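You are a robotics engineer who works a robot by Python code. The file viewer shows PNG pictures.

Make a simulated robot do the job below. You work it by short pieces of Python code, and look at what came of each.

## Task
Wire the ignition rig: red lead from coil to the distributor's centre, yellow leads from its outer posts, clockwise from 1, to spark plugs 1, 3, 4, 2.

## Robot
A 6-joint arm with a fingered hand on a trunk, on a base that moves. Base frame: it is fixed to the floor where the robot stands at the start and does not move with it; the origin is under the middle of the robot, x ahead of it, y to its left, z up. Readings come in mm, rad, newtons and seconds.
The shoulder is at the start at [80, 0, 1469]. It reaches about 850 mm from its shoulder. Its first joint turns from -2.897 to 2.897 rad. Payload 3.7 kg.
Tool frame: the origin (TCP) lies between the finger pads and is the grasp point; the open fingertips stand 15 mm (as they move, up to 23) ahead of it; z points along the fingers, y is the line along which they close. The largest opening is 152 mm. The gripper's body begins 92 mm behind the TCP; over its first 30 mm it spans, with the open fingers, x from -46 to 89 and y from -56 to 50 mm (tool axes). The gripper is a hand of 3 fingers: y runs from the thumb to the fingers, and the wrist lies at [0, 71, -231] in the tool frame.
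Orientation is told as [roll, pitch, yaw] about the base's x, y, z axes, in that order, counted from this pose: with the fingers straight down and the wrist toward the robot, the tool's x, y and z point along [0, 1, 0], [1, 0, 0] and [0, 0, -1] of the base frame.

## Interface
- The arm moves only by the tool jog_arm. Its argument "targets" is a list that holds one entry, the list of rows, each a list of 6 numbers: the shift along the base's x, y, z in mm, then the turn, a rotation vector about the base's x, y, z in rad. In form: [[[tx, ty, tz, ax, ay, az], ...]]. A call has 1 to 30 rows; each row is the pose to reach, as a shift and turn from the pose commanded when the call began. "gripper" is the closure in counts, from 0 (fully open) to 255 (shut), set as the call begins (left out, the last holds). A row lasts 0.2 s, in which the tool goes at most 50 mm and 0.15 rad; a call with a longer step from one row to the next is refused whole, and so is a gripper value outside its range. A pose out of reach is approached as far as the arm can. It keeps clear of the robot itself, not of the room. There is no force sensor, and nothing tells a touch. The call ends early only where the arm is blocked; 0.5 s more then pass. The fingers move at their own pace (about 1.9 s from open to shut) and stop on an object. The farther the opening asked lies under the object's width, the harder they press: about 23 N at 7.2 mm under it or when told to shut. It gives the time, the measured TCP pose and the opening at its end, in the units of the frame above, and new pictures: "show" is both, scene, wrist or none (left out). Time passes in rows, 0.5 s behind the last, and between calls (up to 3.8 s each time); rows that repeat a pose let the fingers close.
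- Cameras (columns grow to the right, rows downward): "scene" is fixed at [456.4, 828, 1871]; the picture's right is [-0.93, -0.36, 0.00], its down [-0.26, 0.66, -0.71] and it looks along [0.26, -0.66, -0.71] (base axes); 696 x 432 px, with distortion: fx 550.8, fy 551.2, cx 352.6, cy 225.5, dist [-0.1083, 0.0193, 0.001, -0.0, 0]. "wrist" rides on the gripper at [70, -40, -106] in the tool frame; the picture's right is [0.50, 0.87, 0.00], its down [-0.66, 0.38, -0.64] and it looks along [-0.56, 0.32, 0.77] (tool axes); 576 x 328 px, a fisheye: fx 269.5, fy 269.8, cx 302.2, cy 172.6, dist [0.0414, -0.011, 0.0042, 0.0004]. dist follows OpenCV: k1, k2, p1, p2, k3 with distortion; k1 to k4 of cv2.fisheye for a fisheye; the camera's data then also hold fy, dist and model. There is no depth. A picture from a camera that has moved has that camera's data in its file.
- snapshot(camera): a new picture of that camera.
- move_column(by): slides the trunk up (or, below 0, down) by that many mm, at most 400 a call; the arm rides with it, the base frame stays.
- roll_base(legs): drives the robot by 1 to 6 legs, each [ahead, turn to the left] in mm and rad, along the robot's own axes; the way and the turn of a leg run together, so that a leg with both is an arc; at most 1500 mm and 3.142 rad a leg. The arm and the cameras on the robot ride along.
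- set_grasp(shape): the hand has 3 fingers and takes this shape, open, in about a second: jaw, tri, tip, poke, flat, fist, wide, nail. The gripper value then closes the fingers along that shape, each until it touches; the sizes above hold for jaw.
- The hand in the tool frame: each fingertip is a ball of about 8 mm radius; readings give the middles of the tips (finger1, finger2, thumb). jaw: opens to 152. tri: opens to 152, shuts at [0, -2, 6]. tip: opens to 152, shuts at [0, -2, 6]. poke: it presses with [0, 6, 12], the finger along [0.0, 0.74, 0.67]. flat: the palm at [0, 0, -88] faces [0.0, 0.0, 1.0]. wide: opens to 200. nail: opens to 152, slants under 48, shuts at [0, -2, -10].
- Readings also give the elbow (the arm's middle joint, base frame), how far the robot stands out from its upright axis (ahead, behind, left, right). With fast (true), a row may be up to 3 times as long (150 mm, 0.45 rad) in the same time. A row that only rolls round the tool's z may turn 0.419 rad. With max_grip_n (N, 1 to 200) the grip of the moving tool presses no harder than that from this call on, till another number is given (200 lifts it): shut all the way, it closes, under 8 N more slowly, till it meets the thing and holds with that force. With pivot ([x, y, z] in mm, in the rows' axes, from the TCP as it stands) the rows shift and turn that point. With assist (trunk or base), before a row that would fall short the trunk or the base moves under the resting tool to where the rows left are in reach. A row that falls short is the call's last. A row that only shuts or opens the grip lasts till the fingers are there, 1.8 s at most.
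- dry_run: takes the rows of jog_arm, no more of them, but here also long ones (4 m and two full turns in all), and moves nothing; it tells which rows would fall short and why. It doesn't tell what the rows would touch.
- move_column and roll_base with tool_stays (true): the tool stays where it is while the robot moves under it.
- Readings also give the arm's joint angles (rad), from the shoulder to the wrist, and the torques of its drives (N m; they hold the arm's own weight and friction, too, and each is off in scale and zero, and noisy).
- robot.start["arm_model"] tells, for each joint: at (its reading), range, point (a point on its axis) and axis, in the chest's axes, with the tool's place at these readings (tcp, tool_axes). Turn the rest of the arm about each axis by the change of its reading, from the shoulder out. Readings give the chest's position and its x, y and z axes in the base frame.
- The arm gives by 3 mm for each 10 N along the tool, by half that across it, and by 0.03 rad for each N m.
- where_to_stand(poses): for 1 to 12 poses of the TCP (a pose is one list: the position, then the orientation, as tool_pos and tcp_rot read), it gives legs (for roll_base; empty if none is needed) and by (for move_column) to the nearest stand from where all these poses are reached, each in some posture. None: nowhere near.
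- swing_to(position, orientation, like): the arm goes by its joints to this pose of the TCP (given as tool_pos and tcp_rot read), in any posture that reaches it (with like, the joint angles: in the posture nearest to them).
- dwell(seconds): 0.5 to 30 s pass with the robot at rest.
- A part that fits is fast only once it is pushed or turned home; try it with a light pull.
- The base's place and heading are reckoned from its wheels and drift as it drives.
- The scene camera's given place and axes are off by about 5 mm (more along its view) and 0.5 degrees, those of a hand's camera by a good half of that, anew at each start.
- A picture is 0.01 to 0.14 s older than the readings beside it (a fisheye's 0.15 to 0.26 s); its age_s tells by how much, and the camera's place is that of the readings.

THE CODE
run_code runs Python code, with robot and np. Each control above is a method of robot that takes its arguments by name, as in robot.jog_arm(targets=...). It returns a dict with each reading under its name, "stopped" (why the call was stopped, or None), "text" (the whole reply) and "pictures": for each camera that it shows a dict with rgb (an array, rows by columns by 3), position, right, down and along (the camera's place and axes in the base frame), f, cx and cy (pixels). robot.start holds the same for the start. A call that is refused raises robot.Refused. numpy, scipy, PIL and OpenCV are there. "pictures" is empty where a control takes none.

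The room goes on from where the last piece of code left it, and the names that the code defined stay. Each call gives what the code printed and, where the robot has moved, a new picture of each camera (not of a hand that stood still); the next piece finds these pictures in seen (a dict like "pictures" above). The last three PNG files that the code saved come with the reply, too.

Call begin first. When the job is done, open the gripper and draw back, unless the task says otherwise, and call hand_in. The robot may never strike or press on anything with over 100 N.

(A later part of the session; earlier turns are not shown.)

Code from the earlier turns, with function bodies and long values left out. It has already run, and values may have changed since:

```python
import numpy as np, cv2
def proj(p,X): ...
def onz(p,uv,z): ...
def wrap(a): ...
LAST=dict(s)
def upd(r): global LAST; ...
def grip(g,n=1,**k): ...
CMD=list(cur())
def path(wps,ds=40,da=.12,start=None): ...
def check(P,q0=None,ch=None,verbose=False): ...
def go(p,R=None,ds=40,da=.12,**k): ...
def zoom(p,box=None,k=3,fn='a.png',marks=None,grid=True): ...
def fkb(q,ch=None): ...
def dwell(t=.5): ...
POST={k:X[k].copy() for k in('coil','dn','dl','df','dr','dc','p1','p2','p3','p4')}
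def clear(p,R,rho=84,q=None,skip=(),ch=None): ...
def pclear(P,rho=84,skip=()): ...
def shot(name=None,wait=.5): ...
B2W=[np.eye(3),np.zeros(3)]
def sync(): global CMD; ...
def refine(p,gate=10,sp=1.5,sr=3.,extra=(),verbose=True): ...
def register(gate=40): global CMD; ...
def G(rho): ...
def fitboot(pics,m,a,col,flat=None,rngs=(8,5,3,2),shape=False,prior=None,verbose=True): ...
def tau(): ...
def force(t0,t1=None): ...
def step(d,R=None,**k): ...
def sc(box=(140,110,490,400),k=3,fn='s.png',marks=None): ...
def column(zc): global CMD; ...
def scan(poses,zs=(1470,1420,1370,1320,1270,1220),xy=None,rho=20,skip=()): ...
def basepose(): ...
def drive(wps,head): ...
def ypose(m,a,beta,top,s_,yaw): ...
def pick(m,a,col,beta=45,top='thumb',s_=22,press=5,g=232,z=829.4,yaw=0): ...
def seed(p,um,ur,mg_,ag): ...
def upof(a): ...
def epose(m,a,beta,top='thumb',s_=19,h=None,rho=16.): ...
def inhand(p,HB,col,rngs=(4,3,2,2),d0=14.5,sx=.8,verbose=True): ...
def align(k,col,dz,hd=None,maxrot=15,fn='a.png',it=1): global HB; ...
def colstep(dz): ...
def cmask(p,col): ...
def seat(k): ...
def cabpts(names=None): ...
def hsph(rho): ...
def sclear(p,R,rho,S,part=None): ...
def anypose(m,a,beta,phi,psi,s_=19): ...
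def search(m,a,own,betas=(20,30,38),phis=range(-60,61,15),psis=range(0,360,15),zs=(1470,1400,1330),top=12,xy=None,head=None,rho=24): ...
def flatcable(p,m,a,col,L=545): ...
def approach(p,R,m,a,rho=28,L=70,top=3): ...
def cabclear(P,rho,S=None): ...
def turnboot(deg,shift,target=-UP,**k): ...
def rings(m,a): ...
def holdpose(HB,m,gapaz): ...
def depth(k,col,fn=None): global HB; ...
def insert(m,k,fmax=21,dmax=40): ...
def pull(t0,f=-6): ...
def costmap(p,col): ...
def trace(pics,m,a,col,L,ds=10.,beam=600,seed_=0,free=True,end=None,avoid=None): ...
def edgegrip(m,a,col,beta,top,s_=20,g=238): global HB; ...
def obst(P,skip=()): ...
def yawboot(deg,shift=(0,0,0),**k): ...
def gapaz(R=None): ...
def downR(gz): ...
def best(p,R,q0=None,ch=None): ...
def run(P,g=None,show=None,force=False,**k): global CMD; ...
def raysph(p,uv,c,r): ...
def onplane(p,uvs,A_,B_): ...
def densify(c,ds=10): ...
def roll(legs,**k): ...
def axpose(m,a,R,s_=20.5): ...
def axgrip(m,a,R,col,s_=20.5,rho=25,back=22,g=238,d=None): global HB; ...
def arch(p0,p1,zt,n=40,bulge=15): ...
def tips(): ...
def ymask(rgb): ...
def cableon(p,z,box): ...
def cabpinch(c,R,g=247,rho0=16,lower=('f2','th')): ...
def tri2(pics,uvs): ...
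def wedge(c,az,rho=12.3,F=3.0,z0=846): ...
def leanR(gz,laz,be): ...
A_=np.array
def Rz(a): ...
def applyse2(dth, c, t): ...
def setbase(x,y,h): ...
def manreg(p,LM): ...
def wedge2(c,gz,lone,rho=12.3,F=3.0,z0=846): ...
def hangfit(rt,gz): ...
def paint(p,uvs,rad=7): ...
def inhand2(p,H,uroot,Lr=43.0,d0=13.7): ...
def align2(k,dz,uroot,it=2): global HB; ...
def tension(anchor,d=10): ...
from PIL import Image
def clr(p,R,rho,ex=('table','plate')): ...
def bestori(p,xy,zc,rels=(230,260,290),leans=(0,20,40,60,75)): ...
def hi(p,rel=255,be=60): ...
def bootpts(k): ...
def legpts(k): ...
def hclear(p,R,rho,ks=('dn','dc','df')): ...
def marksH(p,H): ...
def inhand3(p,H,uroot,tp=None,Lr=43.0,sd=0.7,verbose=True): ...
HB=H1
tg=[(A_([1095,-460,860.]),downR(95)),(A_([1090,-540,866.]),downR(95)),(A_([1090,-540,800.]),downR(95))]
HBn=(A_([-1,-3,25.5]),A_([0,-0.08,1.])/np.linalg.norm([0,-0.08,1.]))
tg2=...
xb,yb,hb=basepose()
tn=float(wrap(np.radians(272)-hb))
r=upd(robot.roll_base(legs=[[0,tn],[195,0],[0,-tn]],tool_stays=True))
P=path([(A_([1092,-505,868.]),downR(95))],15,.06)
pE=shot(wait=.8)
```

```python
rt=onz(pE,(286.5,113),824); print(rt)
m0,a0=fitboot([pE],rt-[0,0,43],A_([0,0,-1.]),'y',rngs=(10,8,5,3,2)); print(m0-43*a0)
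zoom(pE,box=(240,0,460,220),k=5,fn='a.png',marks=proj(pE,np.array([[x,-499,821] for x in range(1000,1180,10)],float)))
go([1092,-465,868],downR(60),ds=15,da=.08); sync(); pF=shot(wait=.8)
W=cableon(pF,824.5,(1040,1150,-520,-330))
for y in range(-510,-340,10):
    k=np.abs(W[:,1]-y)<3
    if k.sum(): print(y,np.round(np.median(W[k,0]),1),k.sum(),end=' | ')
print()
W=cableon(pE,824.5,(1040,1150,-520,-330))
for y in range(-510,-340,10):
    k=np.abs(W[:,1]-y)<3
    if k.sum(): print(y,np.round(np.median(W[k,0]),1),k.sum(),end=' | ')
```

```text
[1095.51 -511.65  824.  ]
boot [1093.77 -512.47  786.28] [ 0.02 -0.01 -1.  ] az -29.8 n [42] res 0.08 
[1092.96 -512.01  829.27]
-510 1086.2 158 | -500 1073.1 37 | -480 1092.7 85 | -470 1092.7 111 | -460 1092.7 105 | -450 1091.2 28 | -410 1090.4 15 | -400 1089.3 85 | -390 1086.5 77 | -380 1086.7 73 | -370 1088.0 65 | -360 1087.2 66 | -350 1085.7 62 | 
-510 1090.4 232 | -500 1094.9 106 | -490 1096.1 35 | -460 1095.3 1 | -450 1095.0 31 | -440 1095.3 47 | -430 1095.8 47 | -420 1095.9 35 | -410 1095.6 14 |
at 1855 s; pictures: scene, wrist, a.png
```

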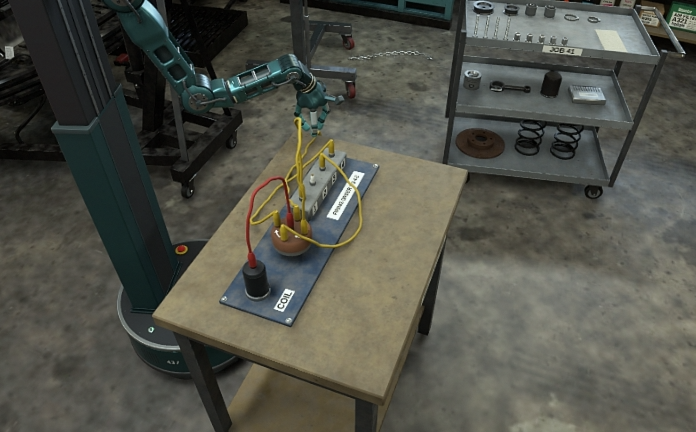

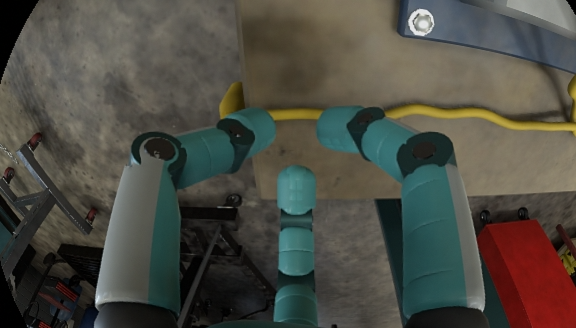

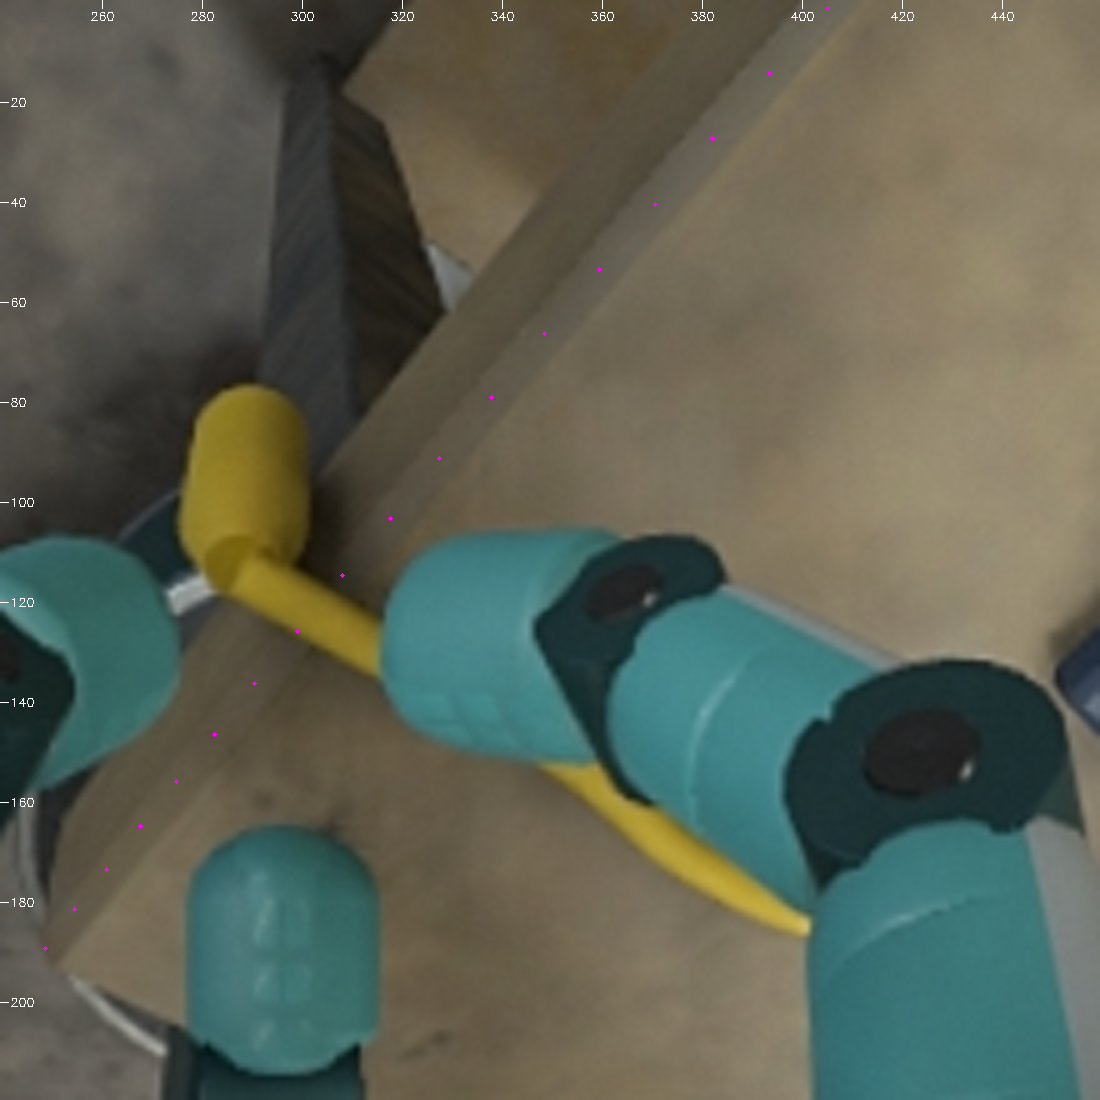

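```python
for pos in ([1095,-458,834],[1050,-470,834],[1040,-492,834]): print(clr(A_(pos,float),downR(60),12.3,ex=('table',)))
t0=wedge2([1092.7,-458],60,0,F=3.5)
pa=shot(wait=.5); log=[]
for i in range(4):
    step([-11,-3.5,0],ds=4); log.append(np.round(force(t0),1))
print(log); pb=shot(wait=.8)
Image.fromarray(np.r_[pa['rgb'],pb['rgb']]).resize((864,984),Image.LANCZOS).save('w.png'); sc((240,100,380,240),6)
```

```text
[('plate', 36.0), ('block', 53.5)]
[('plate', 21.7), ('block', 30.3)]
[('plate', 39.4), ('block', 50.0)]
err [ 2.6  0.7 -2.2]
843.0 0.6 | 841.5 0.0 | 840.0 0.8 | 838.5 -0.7 | 837.0 0.1 | 835.5 2.0 | 834.0 7.3 | [[10.7, 6.4, 6.5], [-10.5, 6.2, 6.6], [0.2, -12.1, 6.1]]
[array([2.6, 1.1, 5.4]), array([2.1, 0.5, 4.5]), array([1.4, 0.4, 2.5]), array([ 1.2, -0.6,  1.8])]
at 1868 s; pictures: scene, wrist, w.png, s.png
```

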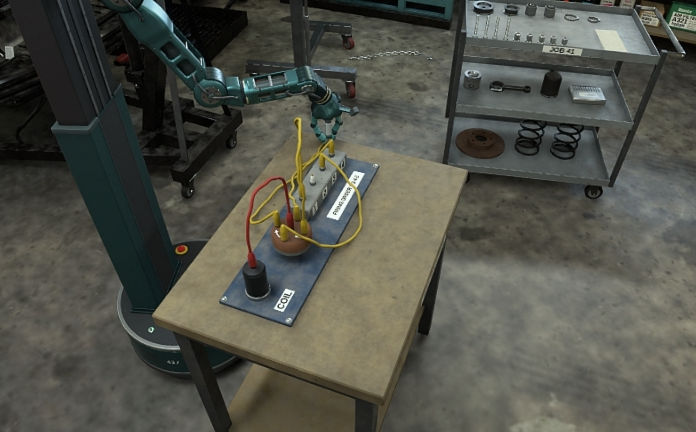

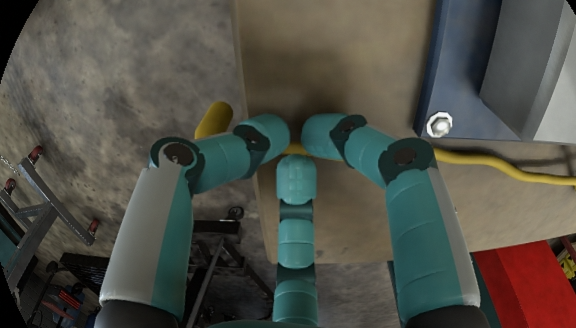

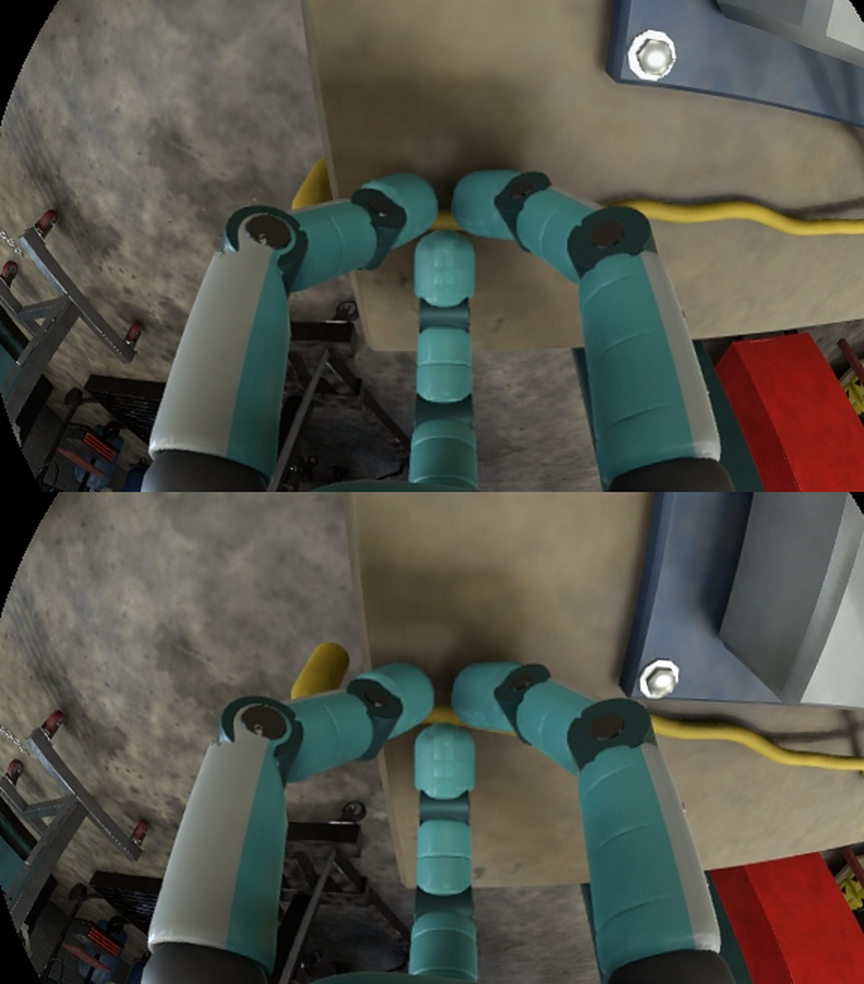

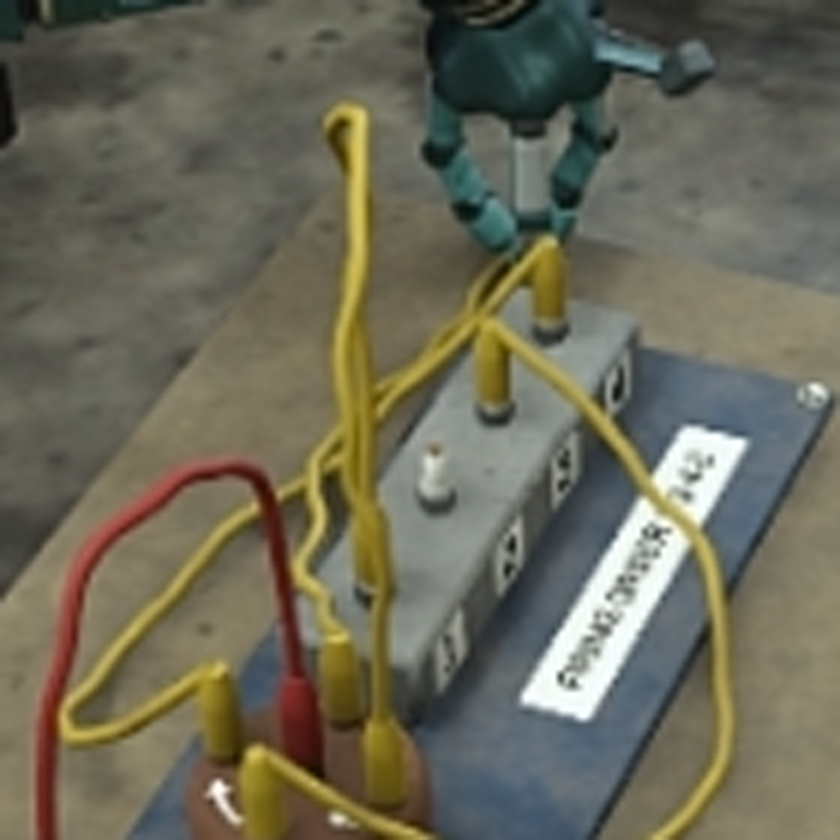

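```python
step([0,0,-1.0]); print(force(t0)); log=[]
for i in range(5):
    step([-2,-4,0],ds=3); f=force(t0); log.append(np.round(f,1))
    if f[1]>4.5: break
print(log,CMD[0]); pb=shot(wait=.8)
Image.fromarray(pb['rgb']).resize((1152,656),Image.LANCZOS).save('w.png'); sc((240,100,380,240),6)
```

```text
[-0.03 -0.24  3.02]
[array([1.2, 2.4, 5.7]), array([1.7, 2.7, 4.8]), array([0.9, 2.1, 3.6]), array([0.7, 1.9, 2.6]), array([1.6, 2.8, 3.8])] [1035.62 -492.    833.  ]
at 1875 s; pictures: scene, wrist, w.png, s.png
```

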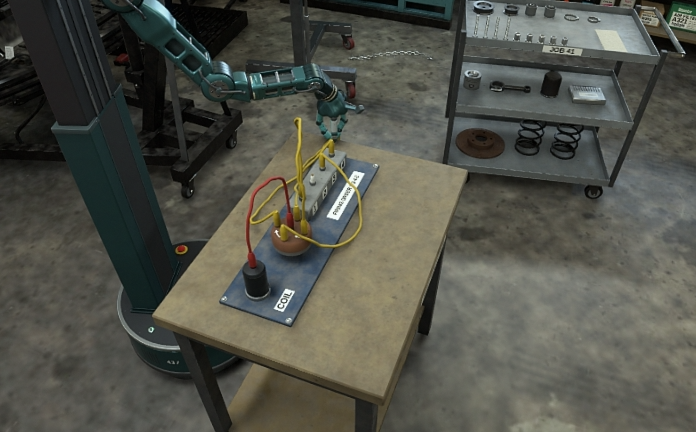

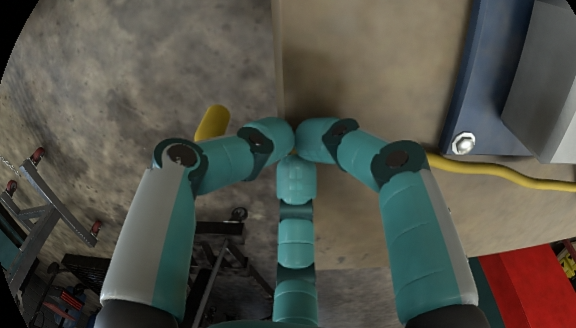

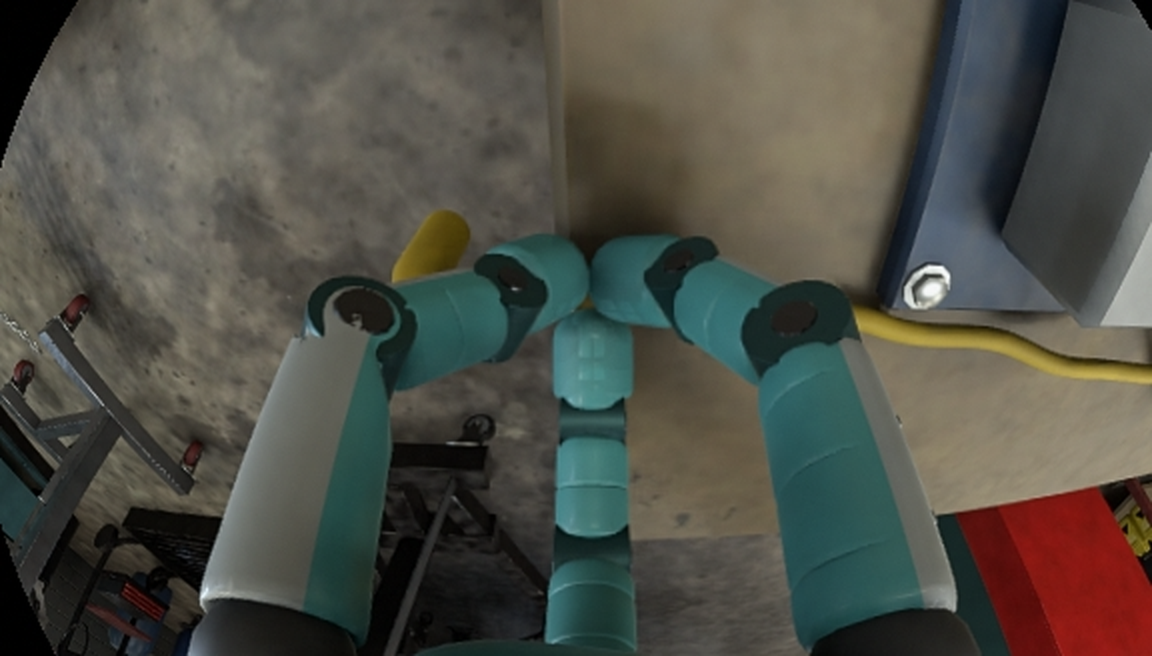

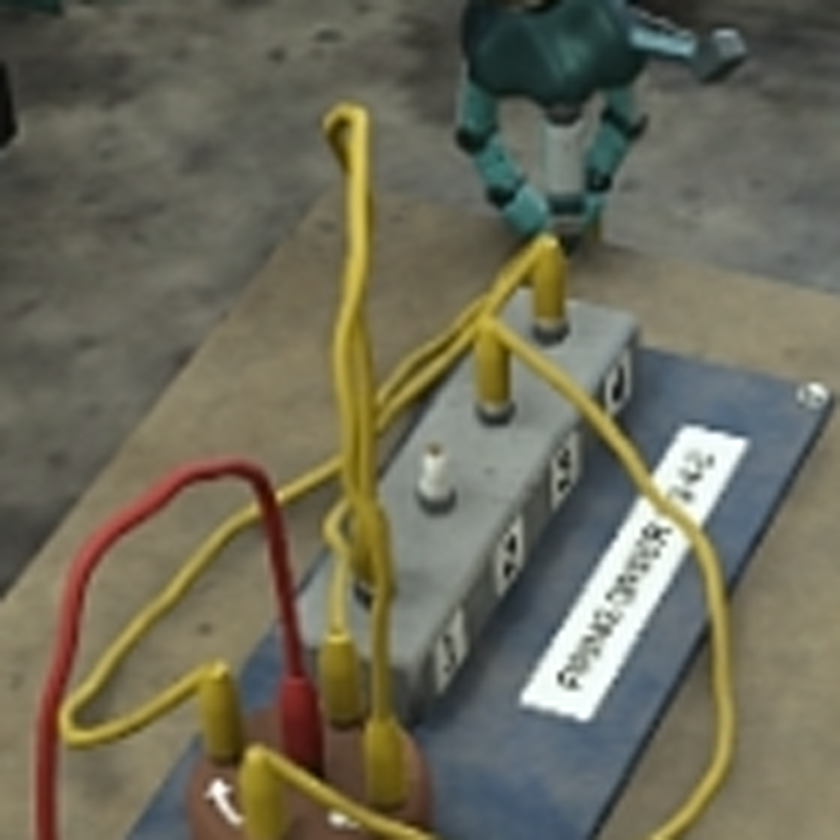

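```python
step([0,0,2]); grip(G(18)); step([0,0,30],ds=6); grip(G(24)); dwell(1.5); sync()
go([1032,-530,866],downR(85),ds=12,da=.08); dwell(1); sync(); pc=shot(wait=.6)
zoom(pc,box=(220,40,400,220),k=5,fn='a.png',marks=proj(pc,np.array([[x,-499,821] for x in range(960,1180,10)],float)))
```

```text
at 1886 s; pictures: scene, wrist, a.png
```

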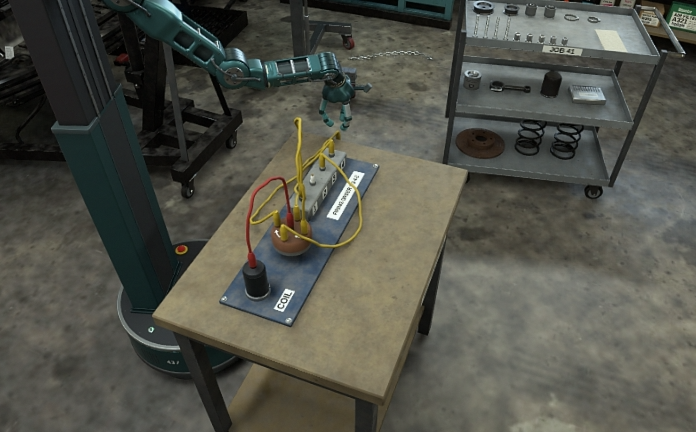

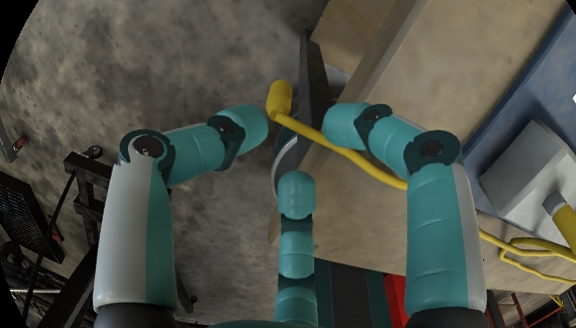

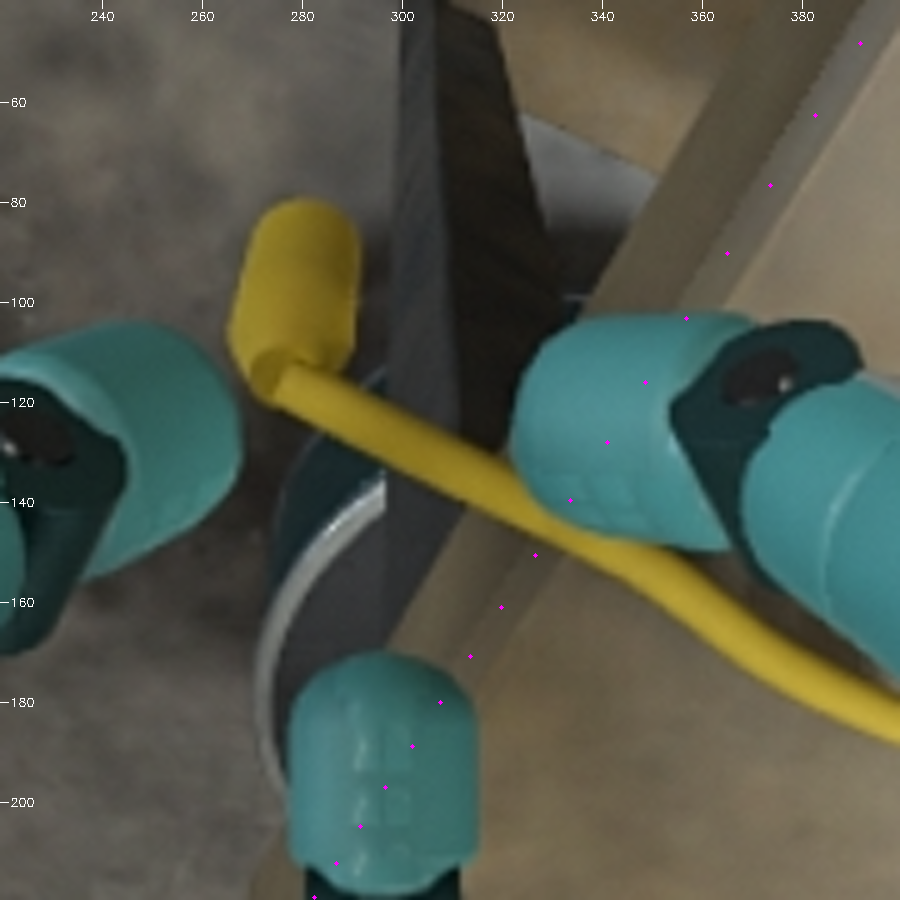

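```python
rt=onz(pc,(275.3,114.5),818); print(rt)
m0,a0=fitboot([pc],rt-[0,0,43],A_([0,0,-1.]),'y',rngs=(10,8,5,3,2)); rt=m0-43*a0; print(rt)
mb,ab=hangfit(rt,88)
for gz in (80,85,90,95):
    for rho in (25,21):
        print(gz,rho,[clear(*axpose(mb,A_([0,0,-1.]),R_,21.5),rho)[0] for R_ in (downR(gz),leanR(gz,-90,5))])
```

```text
[1040.67 -541.1   818.  ]
boot [1038.25 -540.99  782.31] [ 0.02  0.01 -1.  ] az 12.6 n [45] res 0.07 
[1037.26 -541.22  825.3 ]
boot [1039.72 -541.06  776.56] [-0.01 -0.   -1.  ] az -166.8 n [46, 44, 45] res 0.35 
clear (np.float64(3.8), 'table')
80 25 [np.float64(-0.9), np.float64(2.1)]
80 21 [np.float64(0.5), np.float64(3.4)]
85 25 [np.float64(2.1), np.float64(4.9)]
85 21 [np.float64(3.4), np.float64(6.1)]
90 25 [np.float64(5.3), np.float64(7.9)]
90 21 [np.float64(6.4), np.float64(9.0)]
95 25 [np.float64(2.1), np.float64(4.9)]
95 21 [np.float64(3.4), np.float64(6.1)]
at 1890 s; pictures: scene, wrist, b.png
```

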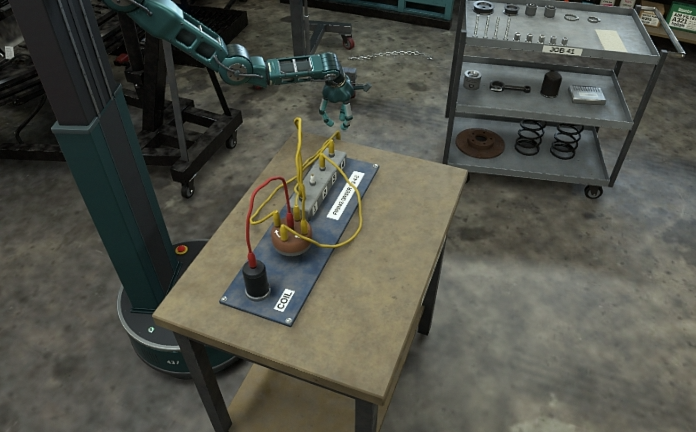

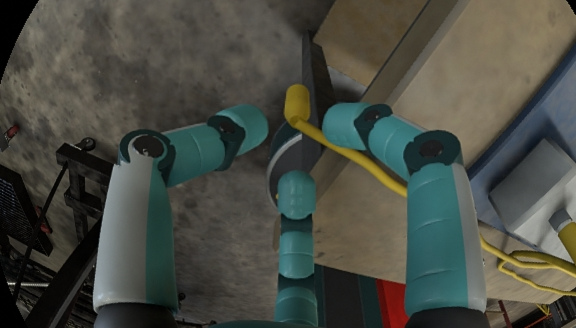

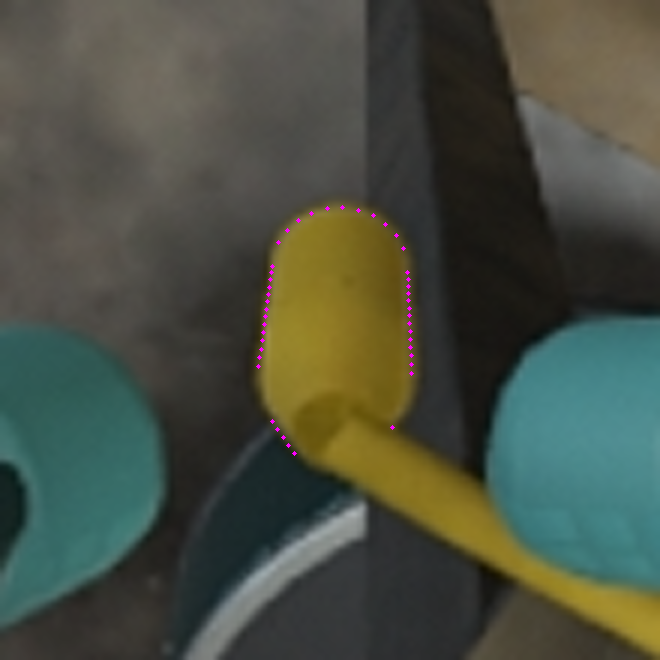

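```python
pg=axgrip(mb,ab,leanR(90,-90,2),'y',s_=21.5,rho=24)
```

```text
(np.float64(0.61), np.float64(0.09), (np.float64(14.4), 'table')) (np.float64(6.5), 'table')
boot [1038.63 -542.03  781.  ] [ 0.02  0.01 -1.  ] az 29.2 n [48] res 0.14 
F [-0.67 -1.03 -0.86] [-0.7  -0.98 -0.95]
boot [1039.99 -540.6   777.17] [-0.02 -0.02 -1.  ] az -136.2 n [39] res 0.11 
resid [ 1.27 -1.56 -3.43]
Traceback (most recent call last):
  File "code118", line 12, in axgrip
    step(e);a0=p['T'][1].T@a;grip(g);p=shot(wait=1);print(LAST['finger_gap'],LAST['fingertips'],force(t0))
    ~~~~^^^
  File "code26", line 3, in step
    return go(CMD[0]+np.array(d,float),R,**k)
  File "code5", line 43, in go
    def go(p,R=None,ds=40,da=.12,**k): return run(path([(p,R)],ds,da),**k)
                                              ~~~^^^^^^^^^^^^^^^^^^^^^^^^^
  File "code105", line 7, in run
    if (mm<0.0 or jump>0.5) and not force: raise Exception(f'path bad margin {mm} jump {jump}')
                                           ^^^^^^^^^^^^^^^^^^^^^^^^^^^^^^^^^^^^^^^^^^^^^^^^^^^^
Exception: path bad margin -9 jump 9
at 1895 s; pictures: scene, wrist
```

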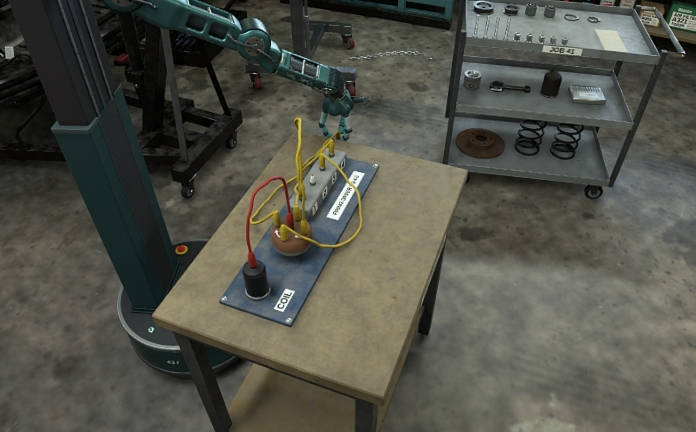

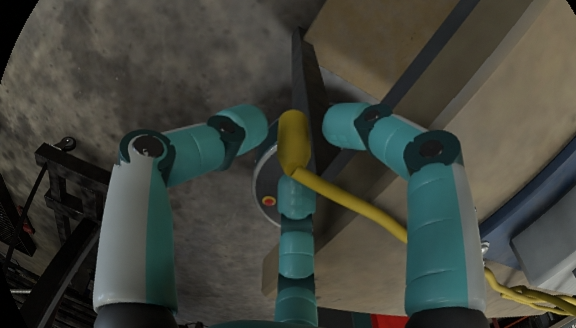

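```python
print(LAST['joint angles']); step([0,0,28],ds=7)
r=upd(robot.move_column(by=-55.0,tool_stays=True)); dwell(1); sync(); print(r['stopped'],CMD[0],LAST['joint angles'])
pg=axgrip(mb+[0,0,1.5],ab,leanR(90,-90,2),'y',s_=21.5,rho=24)
```

```text
[-0.379, 0.89, 0.0, 0.152, 0.773, -0.754, 1.744]
t: 1896.0
tool_pos: [1114.2, -541.9, 821.5]
tcp_rot: [-0.001, -0.039, 1.651]
finger_gap: 32.1
shape: jaw
fingertips: [[21.3, 11.8, 6.6], [-21.3, 11.8, 5.8], [0.7, -24.8, 6.0]]
joint angles: [-0.382, 0.97, 0.0, 0.019, 0.817, -0.714, 1.688]
joint torques: [-0.15, 15.46, -0.14, 3.98, 0.35, 0.03, -0.03]
elbow: [1251.8, -343.3, 1227.6]
out of reach, approached as far as the arm can: row 3 (row 3: joint 3 at its end (1 is at the shoulder); short by 8.0 mm and 0.0 rad)
joints allow a turn about the tool's z of: [0.0, 0.0]
trunk travel left (down, up): [-752.0, 88.0]
robot x, y, heading: [1549.4, -107.7, -2.766]
stands out: [670.0, 268.0, 316.0, 304.0]
chest position: [1548.1, -107.8, 1391.0]
chest axes: [[-0.9312, -0.3646, 0.0], [0.3646, -0.9312, -0.0001], [0.0, -0.0001, 1.0]] (array([ -2. ,  -1.7, -14.7]), array([ 4.1 , -0.98,  7.7 ]))
Traceback (most recent call last):
  File "code317", line 1, in <module>
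    print(LAST['joint angles']); step([0,0,28],ds=7)
                                 ~~~~^^^^^^^^^^^^^^^
  File "code26", line 3, in step
    return go(CMD[0]+np.array(d,float),R,**k)
  File "code5", line 43, in go
    def go(p,R=None,ds=40,da=.12,**k): return run(path([(p,R)],ds,da),**k)
                                              ~~~^^^^^^^^^^^^^^^^^^^^^^^^^
  File "code105", line 16, in run
    print(r['text'],e);sync();raise Exception('move not completed')
                              ^^^^^^^^^^^^^^^^^^^^^^^^^^^^^^^^^^^^^
Exception: move not completed
at 1897 s; pictures: scene, wrist
```

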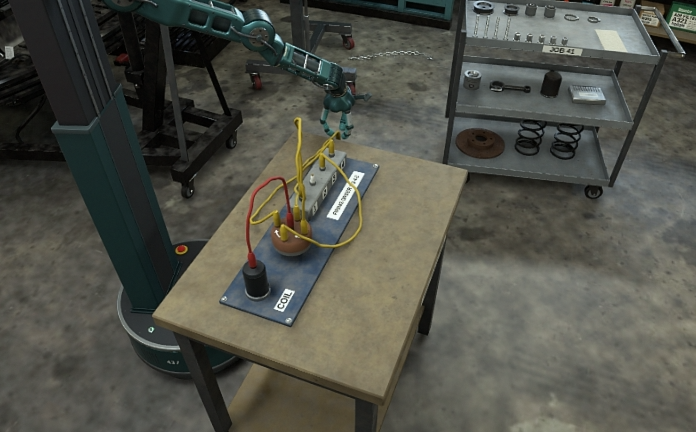

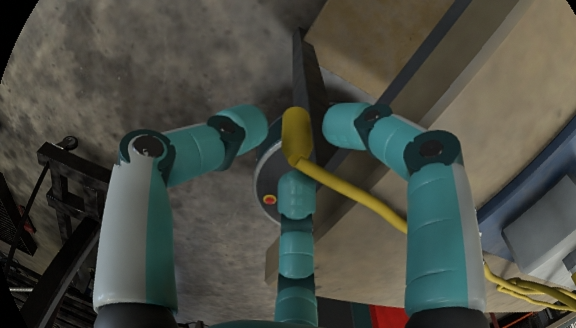

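```python
column(1472); dwell(.5); sync(); print(CMD[0],LAST['joint angles'])
tgt=CMD[0]+[10,15,45]; q=best(tgt,CMD[1]); print(q, np.array(LAST['joint angles']))
pos=B2W[0].T@(tgt-B2W[1]); print(pos,LAST['tool_pos'],LAST['tcp_rot'])
q0=np.array(LAST['joint angles'])
for t in np.linspace(0,1,7): print(np.round(fkb(q0+(q-q0)*t)[0]))
```

```text
[1036.86 -542.91  899.9 ] [-0.382, 0.951, 0.0, 0.051, 0.805, -0.724, 1.705]
[-0.37  0.6   0.    0.98  0.55 -1.19  2.13] [-0.38  0.95  0.    0.05  0.81 -0.72  1.71]
[1123.07 -525.38  944.9 ] [1114.6, -542.3, 900.2] [-0.001, -0.039, 1.649]
[1038. -543.  901.]
[1035. -550.  904.]
[1035. -552.  910.]
[1035. -551.  917.]
[1038. -546.  925.]
[1041. -539.  934.]
[1047. -528.  945.]
at 1899 s; pictures: scene, wrist
```

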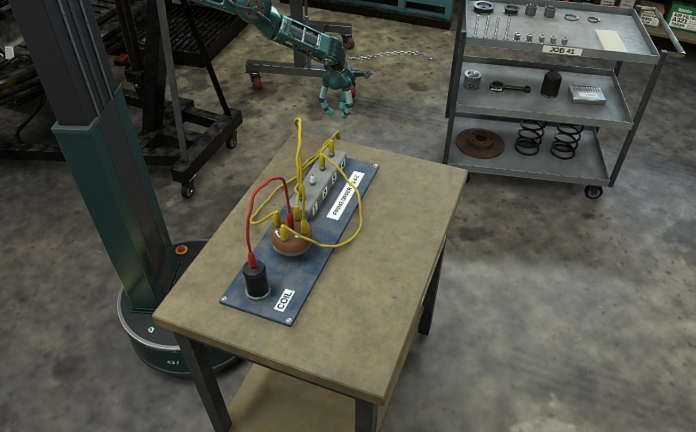

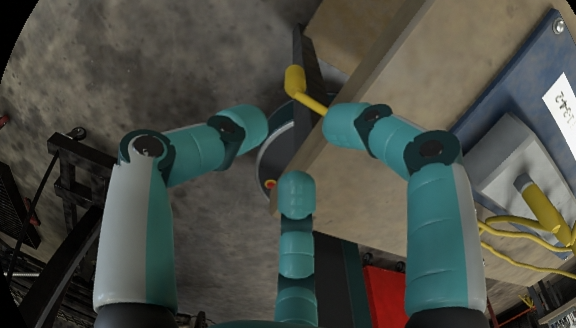

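```python
r=upd(robot.swing_to(position=[float(x) for x in pos],orientation=[float(x) for x in LAST['tcp_rot']],like=[float(x) for x in q])); print(r['stopped']); dwell(1); sync(); print(CMD[0],LAST['joint angles'])
r=upd(robot.move_column(by=-70.0,tool_stays=True)); dwell(.5); sync(); print(r['stopped'],CMD[0],LAST['joint angles'])
column(1325); sync(); print(CMD[0],LAST['joint angles'])
scan([axpose(mb,A_([0,0,-1.]),leanR(90,-90,2),21.5)],zs=(1325,))
```

```text
None
[1047.08 -528.25  944.4 ] [-0.368, 0.595, 0.0, 0.986, 0.55, -1.192, 2.129]
None [1046.9  -527.99  944.44] [-0.37, 0.597, 0.0, 1.239, 0.513, -1.412, 2.264]
[1046.36 -527.34  864.7 ] [-0.368, 0.599, 0.0, 1.251, 0.513, -1.422, 2.269]
1325 ['0.84/0.9/8']
at 1907 s; pictures: scene, wrist
```

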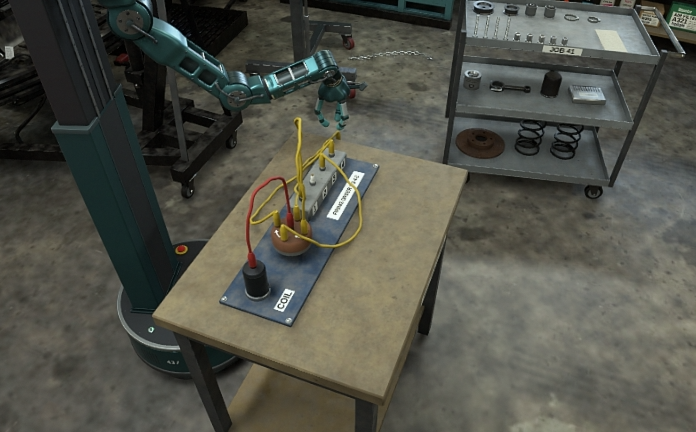

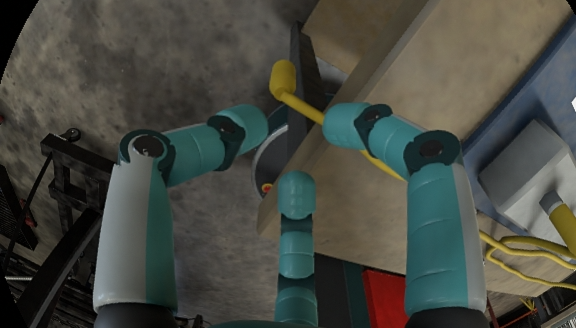

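```python
mb,ab=hangfit(mb-43*ab,90)
pg=axgrip(mb,ab,leanR(90,-90,2),'y',s_=21.5,rho=24)
```

```text
boot [1038.59 -541.49  781.66] [ 0.01  0.01 -1.  ] az 38.1 n [45, 44, 45] res 0.54 
clear (np.float64(6.9), 'table')
(np.float64(0.68), np.float64(0.05), (np.float64(17.4), 'table')) (np.float64(8.8), 'table')
boot [1039.29 -541.23  779.52] [ 0.01 -0.   -1.  ] az -8.6 n [47] res 0.09 
F [0.1  0.47 0.07] [-0.23  0.12 -0.05]
boot [1040.02 -540.96  777.65] [-0.02 -0.02 -1.  ] az -127.8 n [48] res 0.14 
resid [ 2.29  1.98 -2.7 ]
14.0 [[13.4, 8.4, 5.9], [-12.2, 7.5, 5.5], [0.6, -12.8, 4.8]] [-0.17  0.25 -0.1 ]
inhand m [ 1.46  0.99 25.03] a [ 0.03 -0.02  1.  ] beta 2.1 s [18.84 20.09 20.02] d [14.44 14.39 14.13] n 18 world [1038.33 -539.22  779.19] [-0.04  0.01 -1.  ]
at 1919 s; pictures: scene, wrist, b.png, a.png
```

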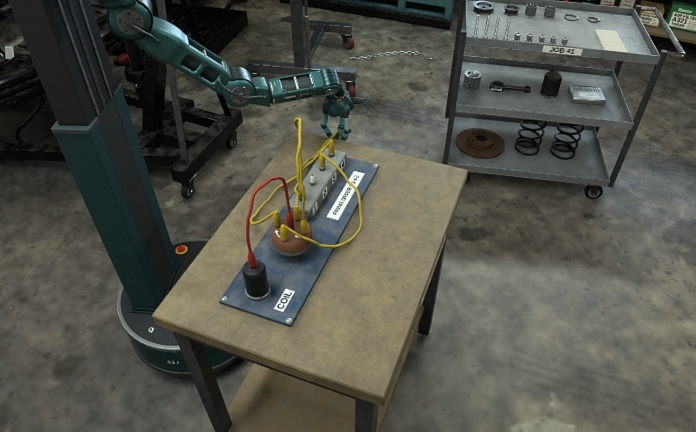

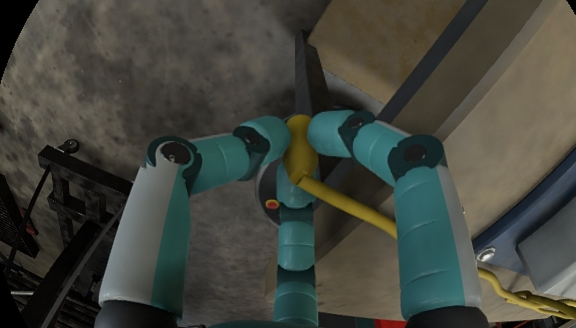

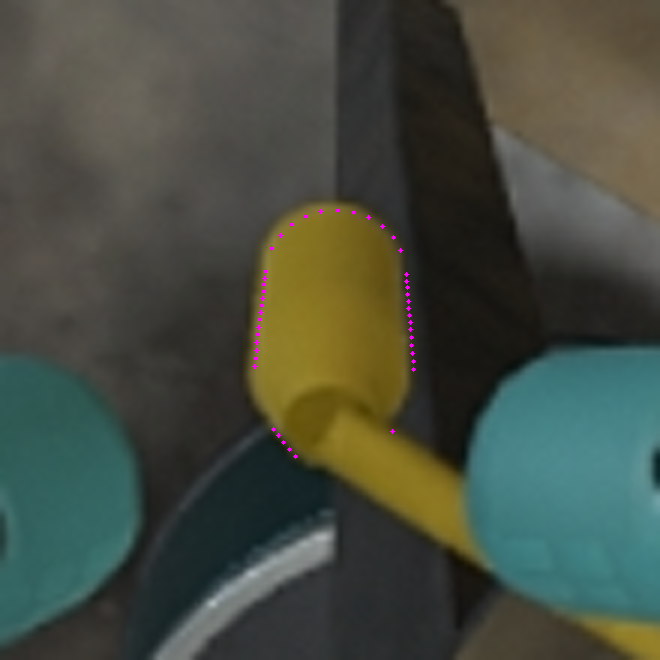

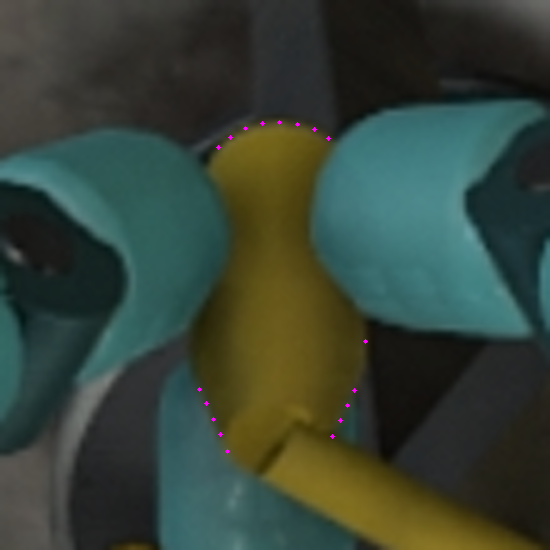

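```python
HB_D2=HB
t0=tau(); step([0,-1,50],ds=8); print(force(t0)); step([8,25,35],ds=10); column(1420); sync(); print(CMD[0])
p=shot(wait=.6); HB=inhand(p,HB,'y')
for gz in (35,45,55,65):
    pp,RR=holdpose(HB,seat('p2')-[0,0,3],gz); print(gz,hclear(pp,RR,14,('p1','p3')),hclear(pp,RR,24,('p1','p3')),sclear(pp,RR,14,cabpts(['B'])).round(),sclear(pp,RR,14,cabpts(['A'])).round())
WP=[holdpose(HB,[1095,-420,955],75),holdpose(HB,[1085,-300,950],58),holdpose(HB,[1025,-228,940],48),holdpose(HB,POST['p2']+[0,0,25],48)]
scan(WP+[holdpose(HB,POST['p2']+[0,0,-35],48)],zs=(1480,1450,1420),rho=14)
sc((200,60,420,280),5)
```

```text
[ 0.   -0.   -0.79]
[1049.87 -516.57  988.41]
inhand m [ 1.12  1.76 25.3 ] a [0.02 0.02 1.  ] beta 1.6 s [19.89 19.98 19.46] d [15.4  14.26 13.59] n 19 world [1048.71 -513.91  963.27] [-0.02  0.05 -1.  ]
35 {'p1': 8.5, 'p1leg': 0.1, 'p3': 37.2} {'p1': 6.3, 'p1leg': -2.4, 'p3': 37.2} 10.0 0.0
45 {'p1': 12.4, 'p1leg': 6.4, 'p3': 31.6} {'p1': 10.8, 'p1leg': 5.0, 'p3': 30.2} 7.0 1.0
55 {'p1': 18.8, 'p1leg': 15.0, 'p3': 25.4} {'p1': 17.3, 'p1leg': 14.4, 'p3': 23.4} 6.0 -2.0
65 {'p1': 25.8, 'p1leg': 17.7, 'p3': 19.3} {'p1': 24.0, 'p1leg': 17.7, 'p3': 17.1} 5.0 -11.0
1480 ['0.56/1.7/103', '0.41/1.9/89', '0.52/1.7/45', '0.66/1.5/36', '0.67/1.2/-1']
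1450 ['0.51/1.8/103', '0.44/2.0/89', '0.53/1.8/45', '0.59/1.6/36', '0.66/1.4/-1']
1420 ['0.42/1.9/103', '0.38/2.0/89', '0.44/1.9/45', '0.50/1.7/36', '0.66/1.5/-1']
at 1925 s; pictures: scene, wrist, s.png
```

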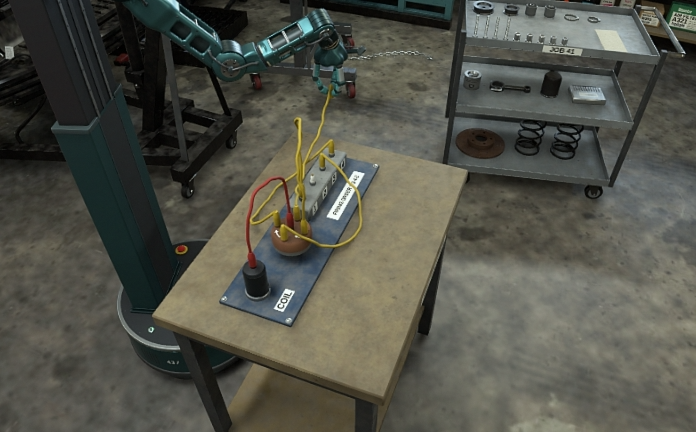

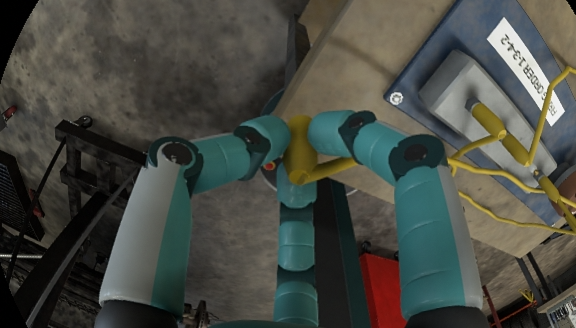

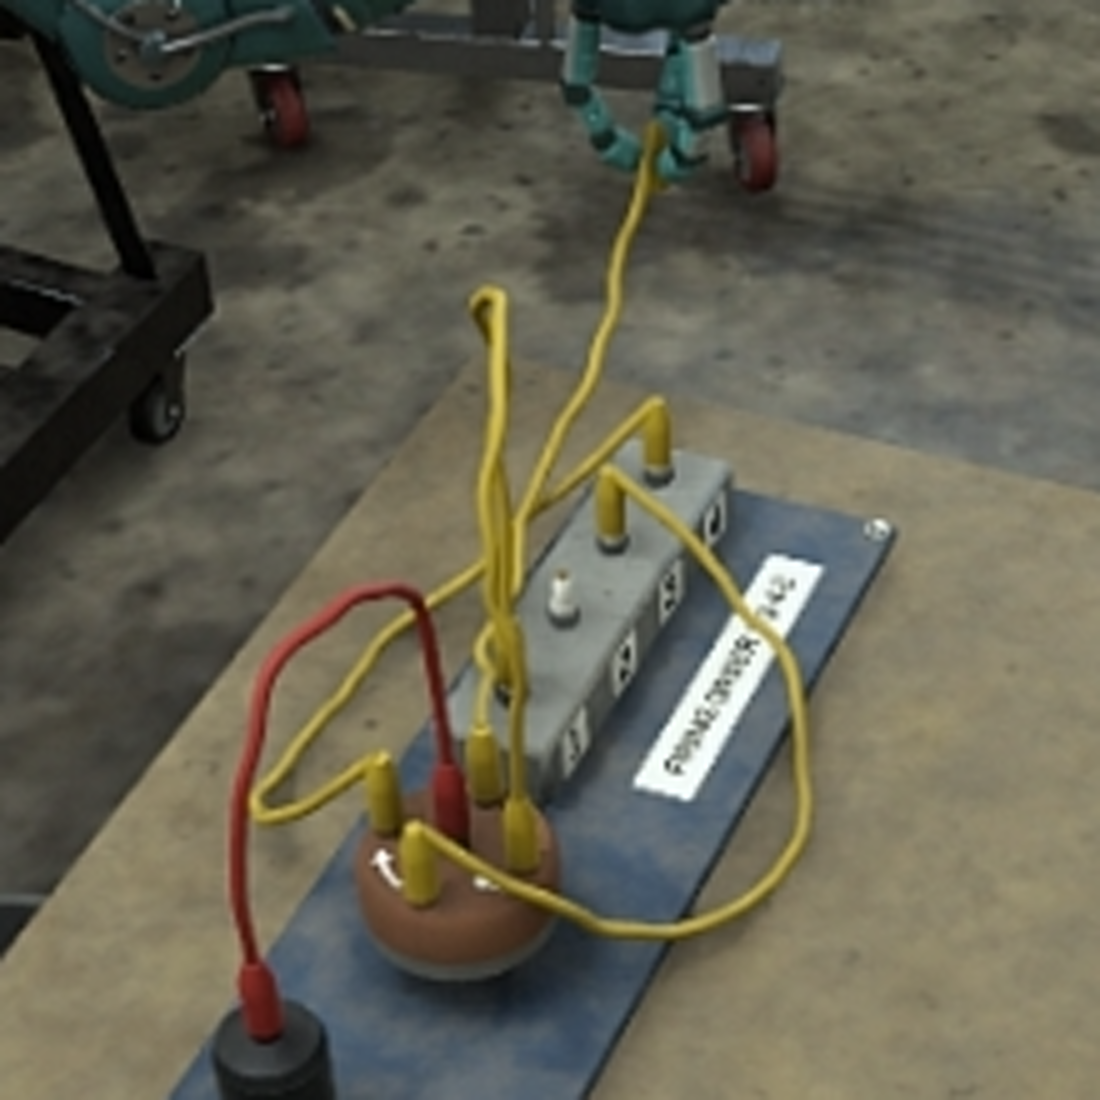

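```python
WP=[holdpose(HB,[1130,-470,945],85),holdpose(HB,[1160,-400,925],75),holdpose(HB,[1135,-320,920],55)]
P=path(WP,12,.05); print(check(P)[:2],pclear(P,14)); run(P); dwell(1)
sc((200,60,420,280),5)
```

```text
(np.float64(0.3112109751578195), np.float64(0.0629252283799846)) (np.float64(0.31), np.float64(0.06), (np.float64(110.0), 'table'))
at 1931 s; pictures: scene, wrist, s.png
```

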